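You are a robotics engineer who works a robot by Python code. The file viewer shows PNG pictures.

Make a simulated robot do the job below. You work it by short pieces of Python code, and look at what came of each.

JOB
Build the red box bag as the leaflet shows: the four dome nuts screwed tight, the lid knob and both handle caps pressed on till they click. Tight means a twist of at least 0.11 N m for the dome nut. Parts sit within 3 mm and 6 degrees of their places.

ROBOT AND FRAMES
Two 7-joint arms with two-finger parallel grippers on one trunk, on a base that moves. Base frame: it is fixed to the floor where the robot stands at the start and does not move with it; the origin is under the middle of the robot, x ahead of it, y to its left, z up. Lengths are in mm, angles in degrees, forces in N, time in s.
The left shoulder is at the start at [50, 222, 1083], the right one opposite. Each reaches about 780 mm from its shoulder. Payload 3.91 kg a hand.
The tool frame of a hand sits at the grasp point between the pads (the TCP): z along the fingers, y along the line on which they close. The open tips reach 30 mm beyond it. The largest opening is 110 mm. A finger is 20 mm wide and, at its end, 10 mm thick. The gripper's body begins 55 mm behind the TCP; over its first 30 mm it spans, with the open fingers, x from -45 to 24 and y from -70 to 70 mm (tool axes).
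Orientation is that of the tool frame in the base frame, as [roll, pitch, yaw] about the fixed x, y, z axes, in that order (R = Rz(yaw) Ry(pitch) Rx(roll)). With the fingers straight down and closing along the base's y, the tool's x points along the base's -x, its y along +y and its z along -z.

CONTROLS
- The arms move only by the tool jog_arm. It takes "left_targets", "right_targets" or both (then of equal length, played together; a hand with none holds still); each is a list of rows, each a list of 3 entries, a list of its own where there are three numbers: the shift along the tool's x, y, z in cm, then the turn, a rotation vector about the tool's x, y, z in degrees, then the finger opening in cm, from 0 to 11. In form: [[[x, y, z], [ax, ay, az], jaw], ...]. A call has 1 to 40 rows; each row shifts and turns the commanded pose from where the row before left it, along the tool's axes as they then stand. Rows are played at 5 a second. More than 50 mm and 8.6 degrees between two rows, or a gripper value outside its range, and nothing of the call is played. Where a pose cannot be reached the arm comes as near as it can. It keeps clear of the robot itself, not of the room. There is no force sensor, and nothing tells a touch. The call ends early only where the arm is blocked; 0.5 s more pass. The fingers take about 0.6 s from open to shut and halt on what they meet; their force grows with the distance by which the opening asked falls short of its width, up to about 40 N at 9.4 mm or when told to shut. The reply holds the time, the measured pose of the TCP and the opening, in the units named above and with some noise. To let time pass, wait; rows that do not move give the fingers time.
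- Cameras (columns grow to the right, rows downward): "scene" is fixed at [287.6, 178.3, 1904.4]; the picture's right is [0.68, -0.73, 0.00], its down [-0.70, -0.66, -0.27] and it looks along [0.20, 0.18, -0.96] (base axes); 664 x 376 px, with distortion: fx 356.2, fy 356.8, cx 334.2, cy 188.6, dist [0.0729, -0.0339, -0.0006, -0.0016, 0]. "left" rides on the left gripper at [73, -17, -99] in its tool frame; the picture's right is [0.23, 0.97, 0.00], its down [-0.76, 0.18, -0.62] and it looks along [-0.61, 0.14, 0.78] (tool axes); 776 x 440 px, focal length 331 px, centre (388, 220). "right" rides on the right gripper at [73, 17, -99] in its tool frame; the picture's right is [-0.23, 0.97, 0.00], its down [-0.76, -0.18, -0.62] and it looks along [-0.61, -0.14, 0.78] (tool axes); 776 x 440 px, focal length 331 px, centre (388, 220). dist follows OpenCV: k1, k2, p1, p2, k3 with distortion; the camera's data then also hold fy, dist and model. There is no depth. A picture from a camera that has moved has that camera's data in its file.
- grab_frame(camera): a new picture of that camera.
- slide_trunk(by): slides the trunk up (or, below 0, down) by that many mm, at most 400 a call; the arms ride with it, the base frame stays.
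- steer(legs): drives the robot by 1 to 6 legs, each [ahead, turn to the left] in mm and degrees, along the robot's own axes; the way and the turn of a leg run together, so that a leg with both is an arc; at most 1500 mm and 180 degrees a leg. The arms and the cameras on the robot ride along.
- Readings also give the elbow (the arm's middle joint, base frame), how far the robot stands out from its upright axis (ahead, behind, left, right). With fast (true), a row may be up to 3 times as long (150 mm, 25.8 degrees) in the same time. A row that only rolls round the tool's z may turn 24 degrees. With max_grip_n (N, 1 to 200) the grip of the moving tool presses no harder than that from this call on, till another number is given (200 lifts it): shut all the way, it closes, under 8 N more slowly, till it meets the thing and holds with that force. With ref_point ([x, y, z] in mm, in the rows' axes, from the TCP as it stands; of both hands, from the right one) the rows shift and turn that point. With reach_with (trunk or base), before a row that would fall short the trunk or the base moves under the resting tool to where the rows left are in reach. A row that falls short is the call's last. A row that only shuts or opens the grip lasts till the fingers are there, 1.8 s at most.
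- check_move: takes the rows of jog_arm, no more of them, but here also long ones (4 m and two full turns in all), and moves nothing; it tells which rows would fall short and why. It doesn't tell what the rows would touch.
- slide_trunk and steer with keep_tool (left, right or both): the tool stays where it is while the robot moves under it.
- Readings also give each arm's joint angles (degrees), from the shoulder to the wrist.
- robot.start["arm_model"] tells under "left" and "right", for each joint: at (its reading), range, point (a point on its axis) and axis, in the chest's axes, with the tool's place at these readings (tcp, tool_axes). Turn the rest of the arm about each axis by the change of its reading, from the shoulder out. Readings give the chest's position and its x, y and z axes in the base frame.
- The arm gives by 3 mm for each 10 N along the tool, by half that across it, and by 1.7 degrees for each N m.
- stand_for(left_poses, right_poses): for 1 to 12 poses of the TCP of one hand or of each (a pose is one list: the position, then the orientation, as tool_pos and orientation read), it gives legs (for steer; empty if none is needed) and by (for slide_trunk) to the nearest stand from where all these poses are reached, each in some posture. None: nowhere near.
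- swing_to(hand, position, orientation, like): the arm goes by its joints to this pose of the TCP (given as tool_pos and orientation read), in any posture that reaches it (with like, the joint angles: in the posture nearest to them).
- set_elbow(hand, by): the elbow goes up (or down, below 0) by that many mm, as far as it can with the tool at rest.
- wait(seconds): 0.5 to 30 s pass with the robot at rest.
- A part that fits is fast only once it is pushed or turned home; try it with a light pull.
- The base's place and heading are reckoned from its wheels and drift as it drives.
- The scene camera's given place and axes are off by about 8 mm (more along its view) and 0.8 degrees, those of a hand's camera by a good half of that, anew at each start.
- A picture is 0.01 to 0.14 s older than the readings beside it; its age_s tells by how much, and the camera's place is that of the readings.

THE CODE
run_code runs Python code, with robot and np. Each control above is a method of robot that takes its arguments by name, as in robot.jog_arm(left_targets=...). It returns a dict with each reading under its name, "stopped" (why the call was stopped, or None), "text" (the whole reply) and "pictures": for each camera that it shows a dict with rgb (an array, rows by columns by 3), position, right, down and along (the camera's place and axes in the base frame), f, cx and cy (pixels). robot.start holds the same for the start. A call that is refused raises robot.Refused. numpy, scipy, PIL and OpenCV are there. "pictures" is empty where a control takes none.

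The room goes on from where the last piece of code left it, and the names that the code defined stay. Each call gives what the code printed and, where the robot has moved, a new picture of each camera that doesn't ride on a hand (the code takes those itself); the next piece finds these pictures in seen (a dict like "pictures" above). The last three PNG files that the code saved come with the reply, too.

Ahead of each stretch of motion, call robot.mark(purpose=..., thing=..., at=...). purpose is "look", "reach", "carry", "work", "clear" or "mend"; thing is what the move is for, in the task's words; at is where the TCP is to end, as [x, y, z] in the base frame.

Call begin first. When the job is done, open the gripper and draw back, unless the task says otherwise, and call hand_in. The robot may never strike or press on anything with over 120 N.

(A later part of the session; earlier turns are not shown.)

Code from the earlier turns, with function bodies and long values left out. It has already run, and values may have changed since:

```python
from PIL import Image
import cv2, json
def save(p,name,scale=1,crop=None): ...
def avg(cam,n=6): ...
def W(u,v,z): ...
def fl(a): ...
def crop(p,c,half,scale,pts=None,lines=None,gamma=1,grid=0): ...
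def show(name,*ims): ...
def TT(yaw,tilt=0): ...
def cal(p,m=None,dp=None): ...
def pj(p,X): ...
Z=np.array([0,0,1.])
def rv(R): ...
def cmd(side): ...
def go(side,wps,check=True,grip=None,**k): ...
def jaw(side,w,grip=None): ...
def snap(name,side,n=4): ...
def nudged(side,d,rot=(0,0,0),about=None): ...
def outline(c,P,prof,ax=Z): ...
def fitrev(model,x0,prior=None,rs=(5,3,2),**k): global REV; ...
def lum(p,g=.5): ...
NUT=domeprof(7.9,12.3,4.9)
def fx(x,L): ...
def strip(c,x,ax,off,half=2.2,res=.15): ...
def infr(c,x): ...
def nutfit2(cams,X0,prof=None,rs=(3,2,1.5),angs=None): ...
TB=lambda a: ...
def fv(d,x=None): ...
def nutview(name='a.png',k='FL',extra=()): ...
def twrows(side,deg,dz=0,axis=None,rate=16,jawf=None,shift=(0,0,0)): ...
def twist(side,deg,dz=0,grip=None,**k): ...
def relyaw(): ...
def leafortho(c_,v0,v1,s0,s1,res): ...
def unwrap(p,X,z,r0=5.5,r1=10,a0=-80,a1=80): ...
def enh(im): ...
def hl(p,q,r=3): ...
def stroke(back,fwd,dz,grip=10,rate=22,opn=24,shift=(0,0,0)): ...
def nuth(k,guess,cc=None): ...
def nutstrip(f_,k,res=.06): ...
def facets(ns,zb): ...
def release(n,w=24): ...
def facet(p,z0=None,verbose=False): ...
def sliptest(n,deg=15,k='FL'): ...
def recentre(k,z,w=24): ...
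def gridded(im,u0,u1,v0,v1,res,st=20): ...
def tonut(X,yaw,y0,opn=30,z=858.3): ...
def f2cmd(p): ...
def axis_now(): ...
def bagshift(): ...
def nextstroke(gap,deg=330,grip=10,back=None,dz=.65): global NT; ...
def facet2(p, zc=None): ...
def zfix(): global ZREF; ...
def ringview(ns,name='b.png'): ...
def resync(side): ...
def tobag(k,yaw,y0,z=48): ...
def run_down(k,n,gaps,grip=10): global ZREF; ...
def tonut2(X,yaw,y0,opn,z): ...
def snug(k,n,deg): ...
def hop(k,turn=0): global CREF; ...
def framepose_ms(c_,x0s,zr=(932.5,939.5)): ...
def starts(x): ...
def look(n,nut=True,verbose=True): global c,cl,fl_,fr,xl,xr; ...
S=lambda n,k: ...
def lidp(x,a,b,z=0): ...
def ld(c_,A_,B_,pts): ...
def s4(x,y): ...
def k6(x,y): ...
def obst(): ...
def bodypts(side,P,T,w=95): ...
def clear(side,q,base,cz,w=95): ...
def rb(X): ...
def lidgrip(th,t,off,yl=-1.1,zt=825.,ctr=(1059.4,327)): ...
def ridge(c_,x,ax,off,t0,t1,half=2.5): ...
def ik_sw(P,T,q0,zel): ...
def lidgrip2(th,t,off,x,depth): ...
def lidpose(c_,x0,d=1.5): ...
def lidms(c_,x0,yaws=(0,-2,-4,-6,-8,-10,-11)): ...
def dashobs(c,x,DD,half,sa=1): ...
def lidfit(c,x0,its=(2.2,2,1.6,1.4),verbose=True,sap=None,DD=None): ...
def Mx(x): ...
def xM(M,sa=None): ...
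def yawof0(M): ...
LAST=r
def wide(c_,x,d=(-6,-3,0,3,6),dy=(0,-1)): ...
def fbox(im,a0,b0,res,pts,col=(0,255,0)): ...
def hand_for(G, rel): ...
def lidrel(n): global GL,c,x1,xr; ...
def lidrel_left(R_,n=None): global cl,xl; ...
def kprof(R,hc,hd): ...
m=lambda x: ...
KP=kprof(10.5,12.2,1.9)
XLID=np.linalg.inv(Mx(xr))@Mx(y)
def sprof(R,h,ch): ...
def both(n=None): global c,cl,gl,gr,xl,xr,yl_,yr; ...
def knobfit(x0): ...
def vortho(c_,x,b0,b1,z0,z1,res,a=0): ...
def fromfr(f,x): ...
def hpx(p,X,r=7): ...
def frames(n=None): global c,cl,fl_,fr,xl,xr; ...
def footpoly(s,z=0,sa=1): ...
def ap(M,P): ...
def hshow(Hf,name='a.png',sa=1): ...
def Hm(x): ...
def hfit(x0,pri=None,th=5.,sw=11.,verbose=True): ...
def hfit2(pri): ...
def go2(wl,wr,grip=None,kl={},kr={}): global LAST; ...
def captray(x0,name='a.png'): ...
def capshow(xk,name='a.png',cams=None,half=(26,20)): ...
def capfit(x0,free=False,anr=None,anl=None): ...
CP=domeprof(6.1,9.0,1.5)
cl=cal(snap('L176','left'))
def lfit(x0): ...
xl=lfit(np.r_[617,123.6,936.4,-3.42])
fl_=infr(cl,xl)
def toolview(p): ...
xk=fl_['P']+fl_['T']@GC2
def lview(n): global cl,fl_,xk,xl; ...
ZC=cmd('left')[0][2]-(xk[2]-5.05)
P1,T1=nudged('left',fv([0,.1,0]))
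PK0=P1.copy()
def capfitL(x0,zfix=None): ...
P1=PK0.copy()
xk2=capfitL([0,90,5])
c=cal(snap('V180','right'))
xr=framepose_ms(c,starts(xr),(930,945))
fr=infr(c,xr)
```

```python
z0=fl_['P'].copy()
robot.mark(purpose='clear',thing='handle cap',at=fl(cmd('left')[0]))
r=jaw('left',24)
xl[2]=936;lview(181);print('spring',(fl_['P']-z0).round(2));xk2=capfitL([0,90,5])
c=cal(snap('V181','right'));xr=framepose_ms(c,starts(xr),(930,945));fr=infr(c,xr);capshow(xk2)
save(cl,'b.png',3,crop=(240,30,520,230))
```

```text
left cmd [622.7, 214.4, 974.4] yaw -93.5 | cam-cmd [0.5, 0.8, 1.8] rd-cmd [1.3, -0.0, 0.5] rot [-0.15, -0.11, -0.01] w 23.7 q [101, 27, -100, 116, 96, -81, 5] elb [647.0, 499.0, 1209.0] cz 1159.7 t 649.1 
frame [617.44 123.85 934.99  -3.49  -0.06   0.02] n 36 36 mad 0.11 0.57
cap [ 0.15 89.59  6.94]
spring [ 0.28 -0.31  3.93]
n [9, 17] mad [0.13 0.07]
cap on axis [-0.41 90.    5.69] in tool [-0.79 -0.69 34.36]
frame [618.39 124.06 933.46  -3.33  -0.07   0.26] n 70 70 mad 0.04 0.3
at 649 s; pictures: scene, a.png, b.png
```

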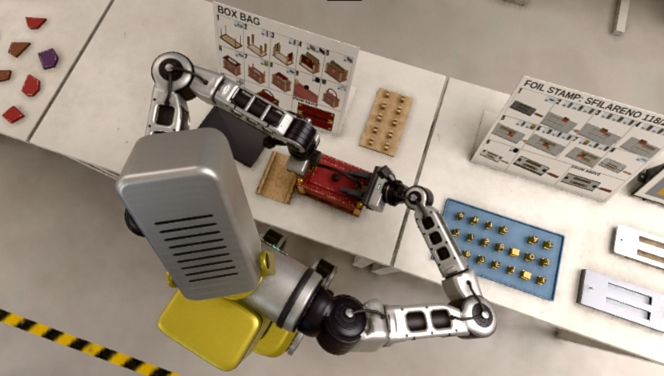

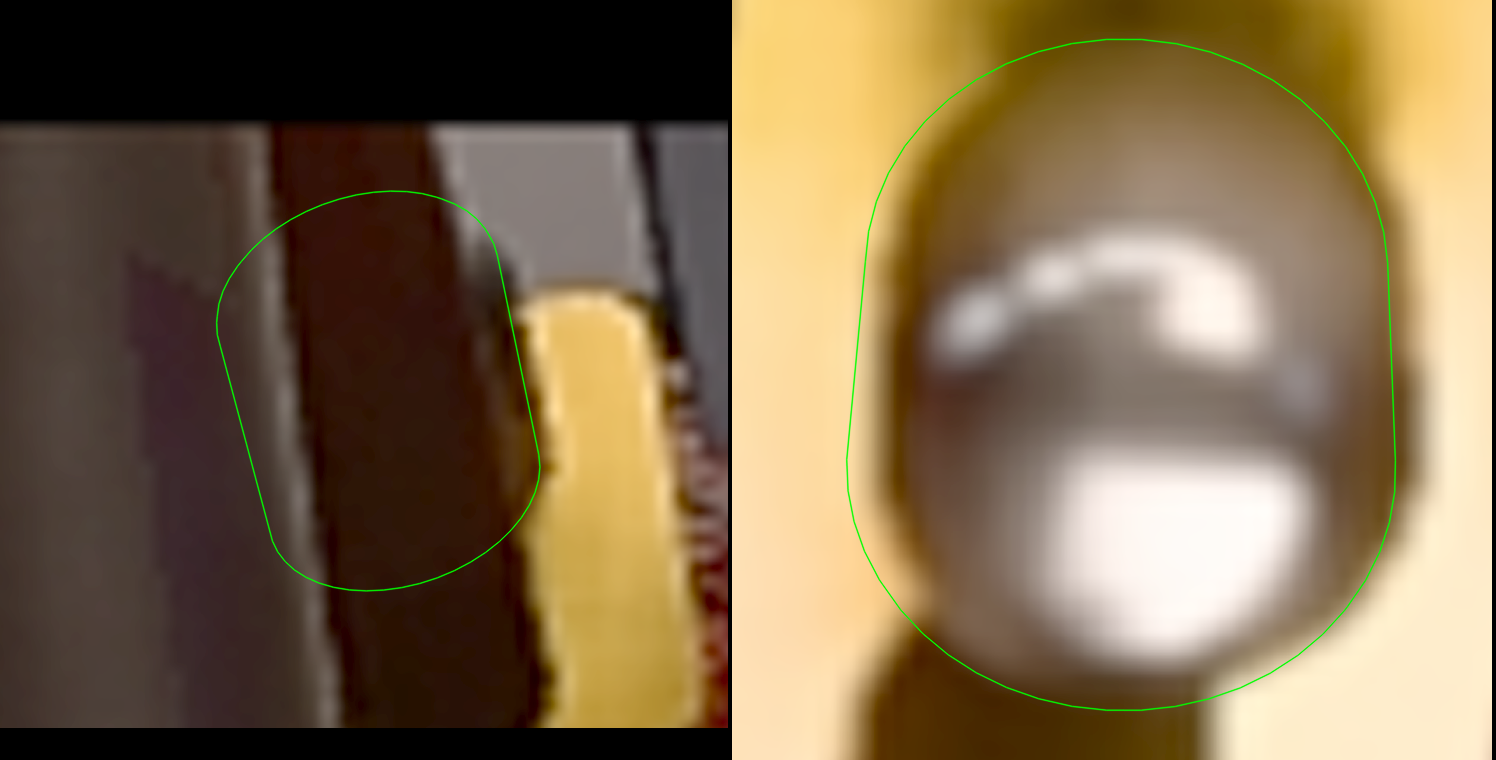

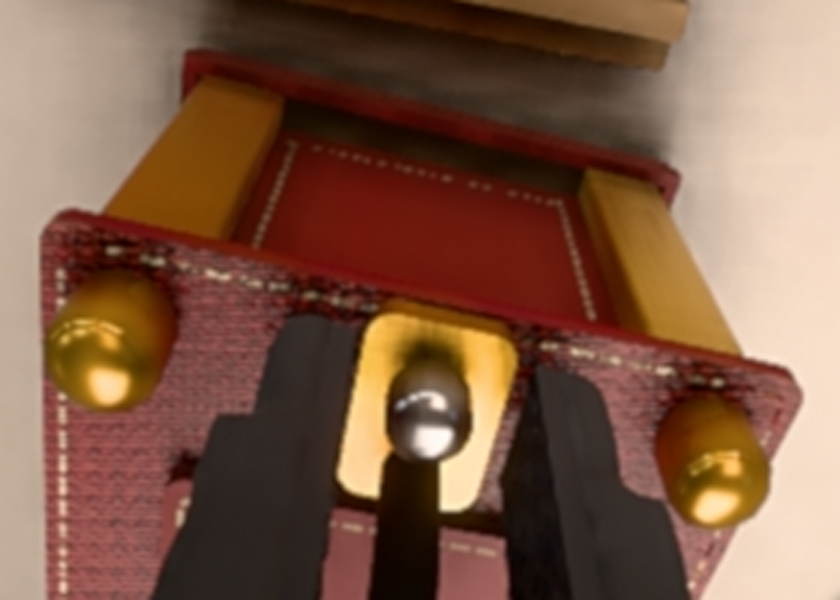

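```python
Pl,Tl=cmd('left');P0,T0=cmd('right')
wl=[(Pl+W(0,3,24),Tl,26,12),(W(600,260,1040),TT(-90),50),(W(560,320,1070),TT(-85,8),70)]
wr=[(P0+W(0,-3,24),T0,41,10),(P0+W(-4,-75,48),TT(-93,-66),50,25),(W(600,-70,1040),TT(-93,-68),80)]
robot.mark(purpose='clear',thing='box bag',at=fl(W(560,320,1070)))
r=go2(wl,wr,grip=200,kl=dict(smooth=1,step=28),kr=dict(smooth=1,step=28))
cl=cal(snap('L182','left',6));c=cal(snap('V182','right',6));sc=avg('scene')
save(cl,'a.png',1.8);save(c,'b.png',1.8);show('c.png',crop(sc,(330,165),(130,100),5))
```

```text
left cmd [560.0, 320.0, 1070.0] yaw -85.0 | cam-cmd [0.6, 1.5, -0.4] rd-cmd [0.4, 1.5, -0.4] rot [-0.11, -0.22, -0.17] w 70.0 q [113, 56, -89, 140, 112, -85, 10] elb [568.0, 635.0, 1232.0] cz 1160.8 t 651.8 
right cmd [600.0, -70.0, 1040.0] yaw -93.0 | cam-cmd [0.8, 0.3, -0.1] rd-cmd [-1.0, -1.3, 0.0] rot [0.16, -0.15, 0.03] w 79.6 q [60, 75, -64, 101, -30, 74, -86] elb [306.0, -295.0, 1124.0] cz 1160.8 t 651.8
at 652 s; pictures: scene, a.png, b.png, c.png
```

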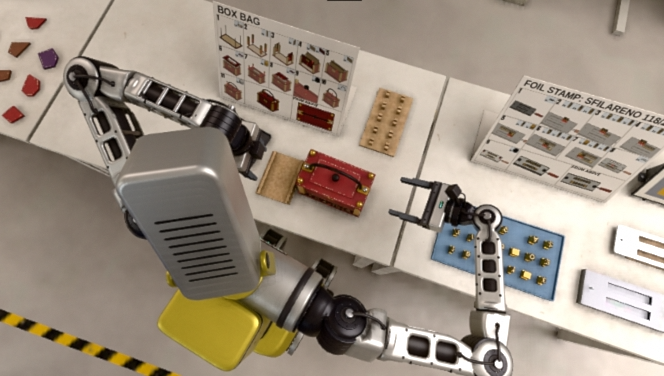

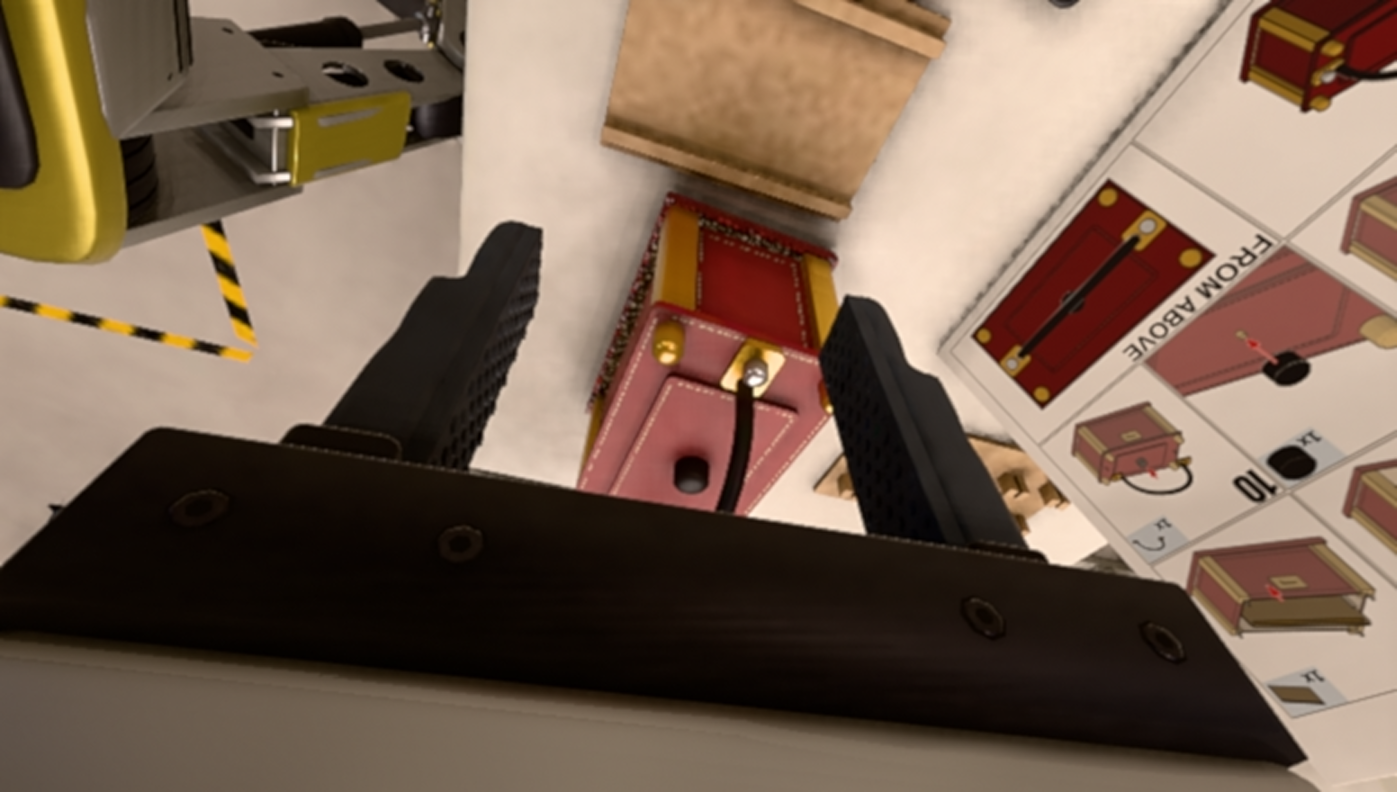

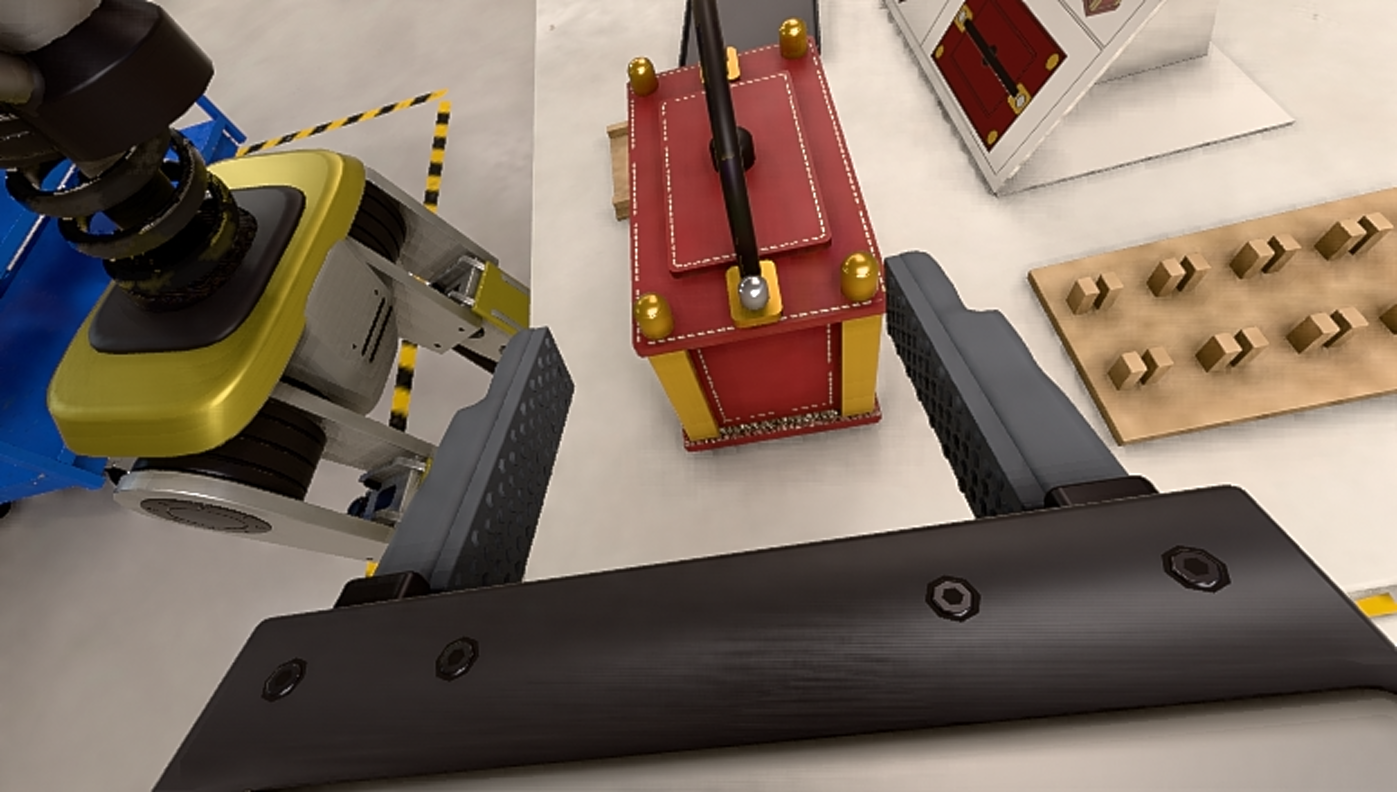

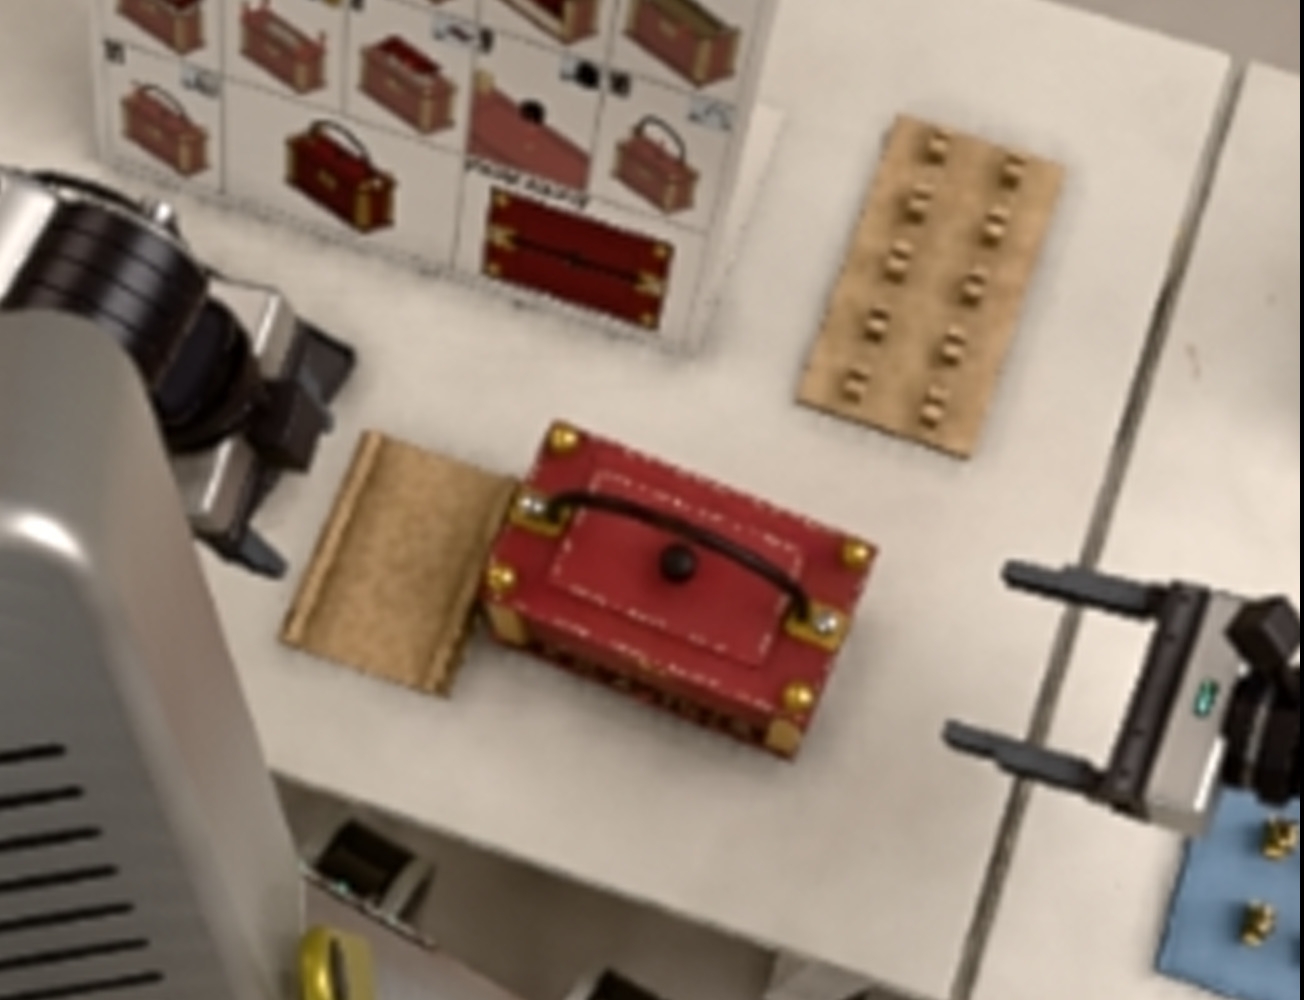

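```python
xr=framepose_ms(c,[np.r_[618.3+a,124.2+b,936.7,-3.25,0,0] for a in (-1.5,0,1.5) for b in (-1.5,0,1.5)],(930,945));fr=infr(c,xr)
y=lidfit(c,xM(Mx(xr)@XLID,1.0));Q=np.linalg.inv(Mx(xr))@Mx(y);print('lid in frame',Q[:3,3].round(2),rv(Q[:3,:3]).round(2))
xl=framepose_ms(cl,[np.r_[617.2+a,123.8+b,936,-3.4,0,0] for a in (-1.5,0,1.5) for b in (-1.5,0,1.5)],(930,945));fl_=infr(cl,xl)
def allshow(f,cen,half,scl):
    L=[]
    for P_,pf in [((a,b,0),NUT) for a in (-45,45) for b in (-90,90)]+[((0,s*90,5.05),CP) for s in (-1,1)]+[(Q[:3,3],KP)]:
        o=outline(f,np.array(P_,float),pf);L+=list(zip(o,np.roll(o,-1,0)))
    for s in (-1,1):
        q=pj(f,footpoly(s,5.05));L+=list(zip(q,np.roll(q,-1,0)))
    for a in (-1,1):
        P_=np.array([(a*57,-102,z) for z in (-6,)]);
    return crop(f,cen,half,scl,lines=L,gamma=.85)
show('a.png',allshow(fr,(420,128),(82,125),5));show('b.png',allshow(fl_,(405,205),(70,85),7))
print(LAST['left_gripper_width'],LAST['right_gripper_width'])
# leaflet, rack and stand against the first scene picture
s0=robot.start['pictures']['scene']['rgb'] if 'scene' in robot.start.get('pictures',{}) else None
if s0 is not None: Image.fromarray(np.vstack([cv2.resize(s0,None,fx=1.6,fy=1.6,interpolation=cv2.INTER_CUBIC),cv2.resize(sc['rgb'],None,fx=1.6,fy=1.6,interpolation=cv2.INTER_CUBIC)])).save('c.png')
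```

```text
frame [618.39 124.65 936.33  -3.32  -0.01   0.11] n 97 97 mad 0.08 0.18
lid [618.83 125.67 940.77  -3.29   0.07   0.24] 1.0027 n 72 ends 21 mad 0.10 0.17
lid in frame [0.37 1.04 4.45] [0.07 0.14 0.04]
frame [616.87 124.11 935.27  -3.53  -0.01   0.02] n 39 14 mad 0.05 0.21
70.0 79.6
at 652 s; pictures: a.png, b.png, c.png
```

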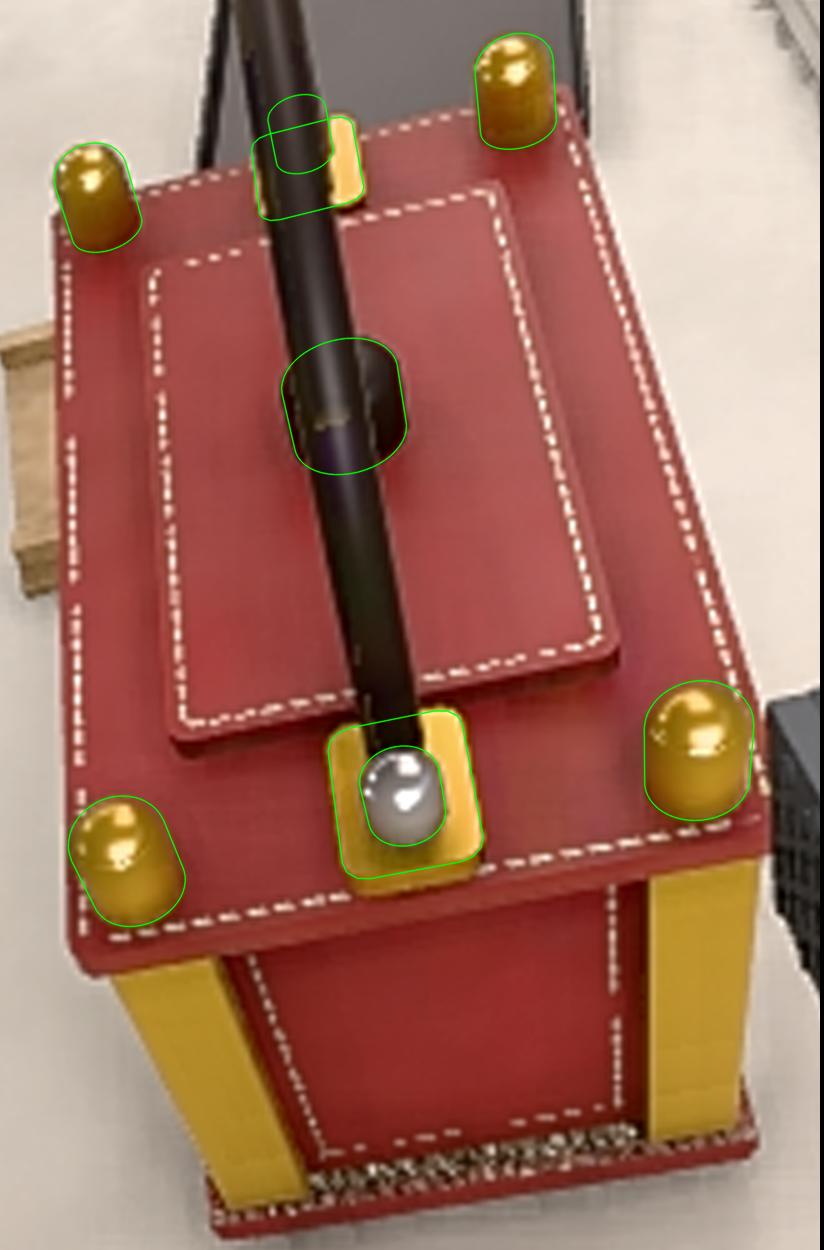

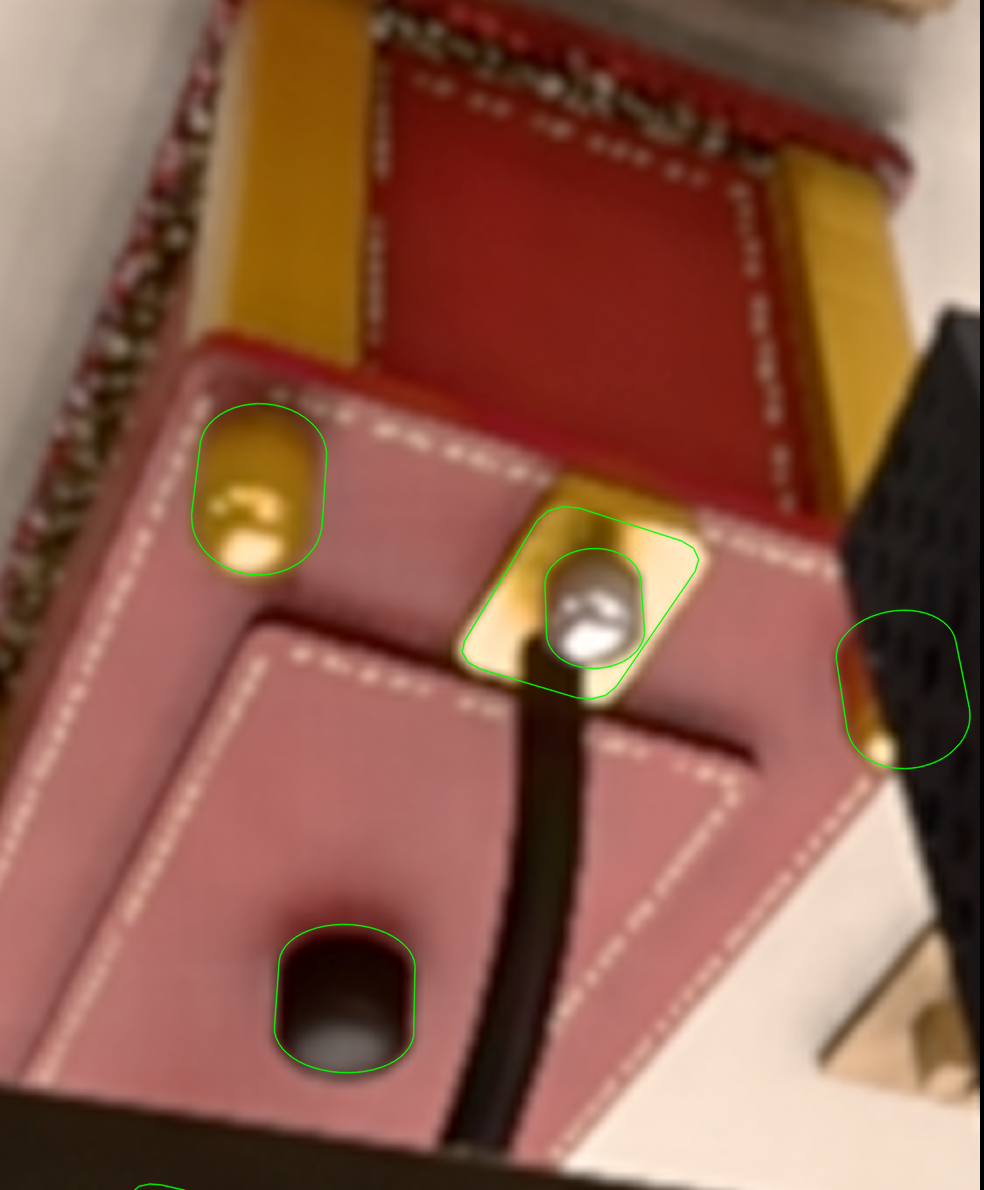

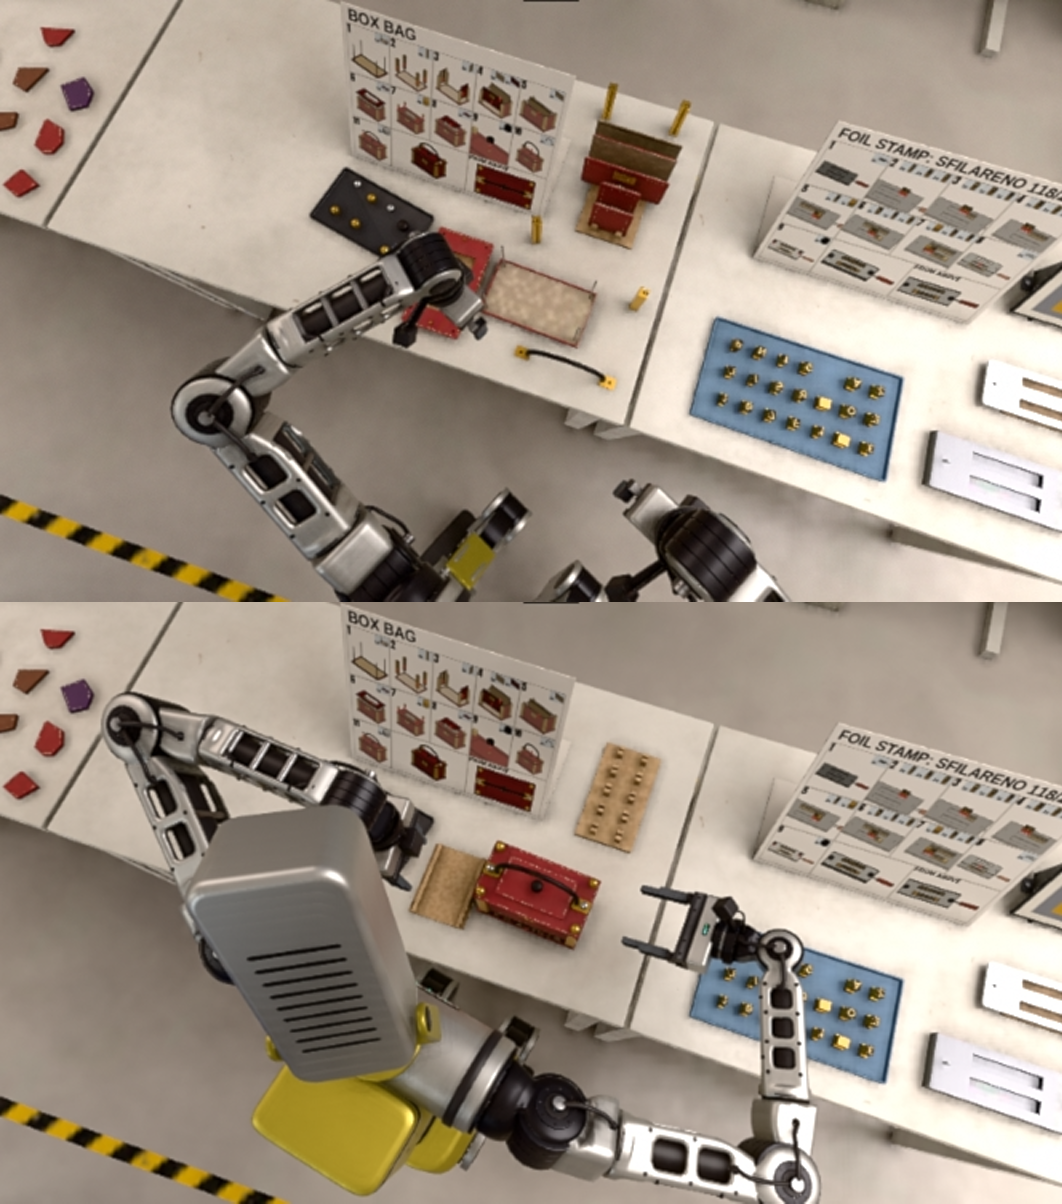

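Request:
hand_in()

```text
Handed in.
```

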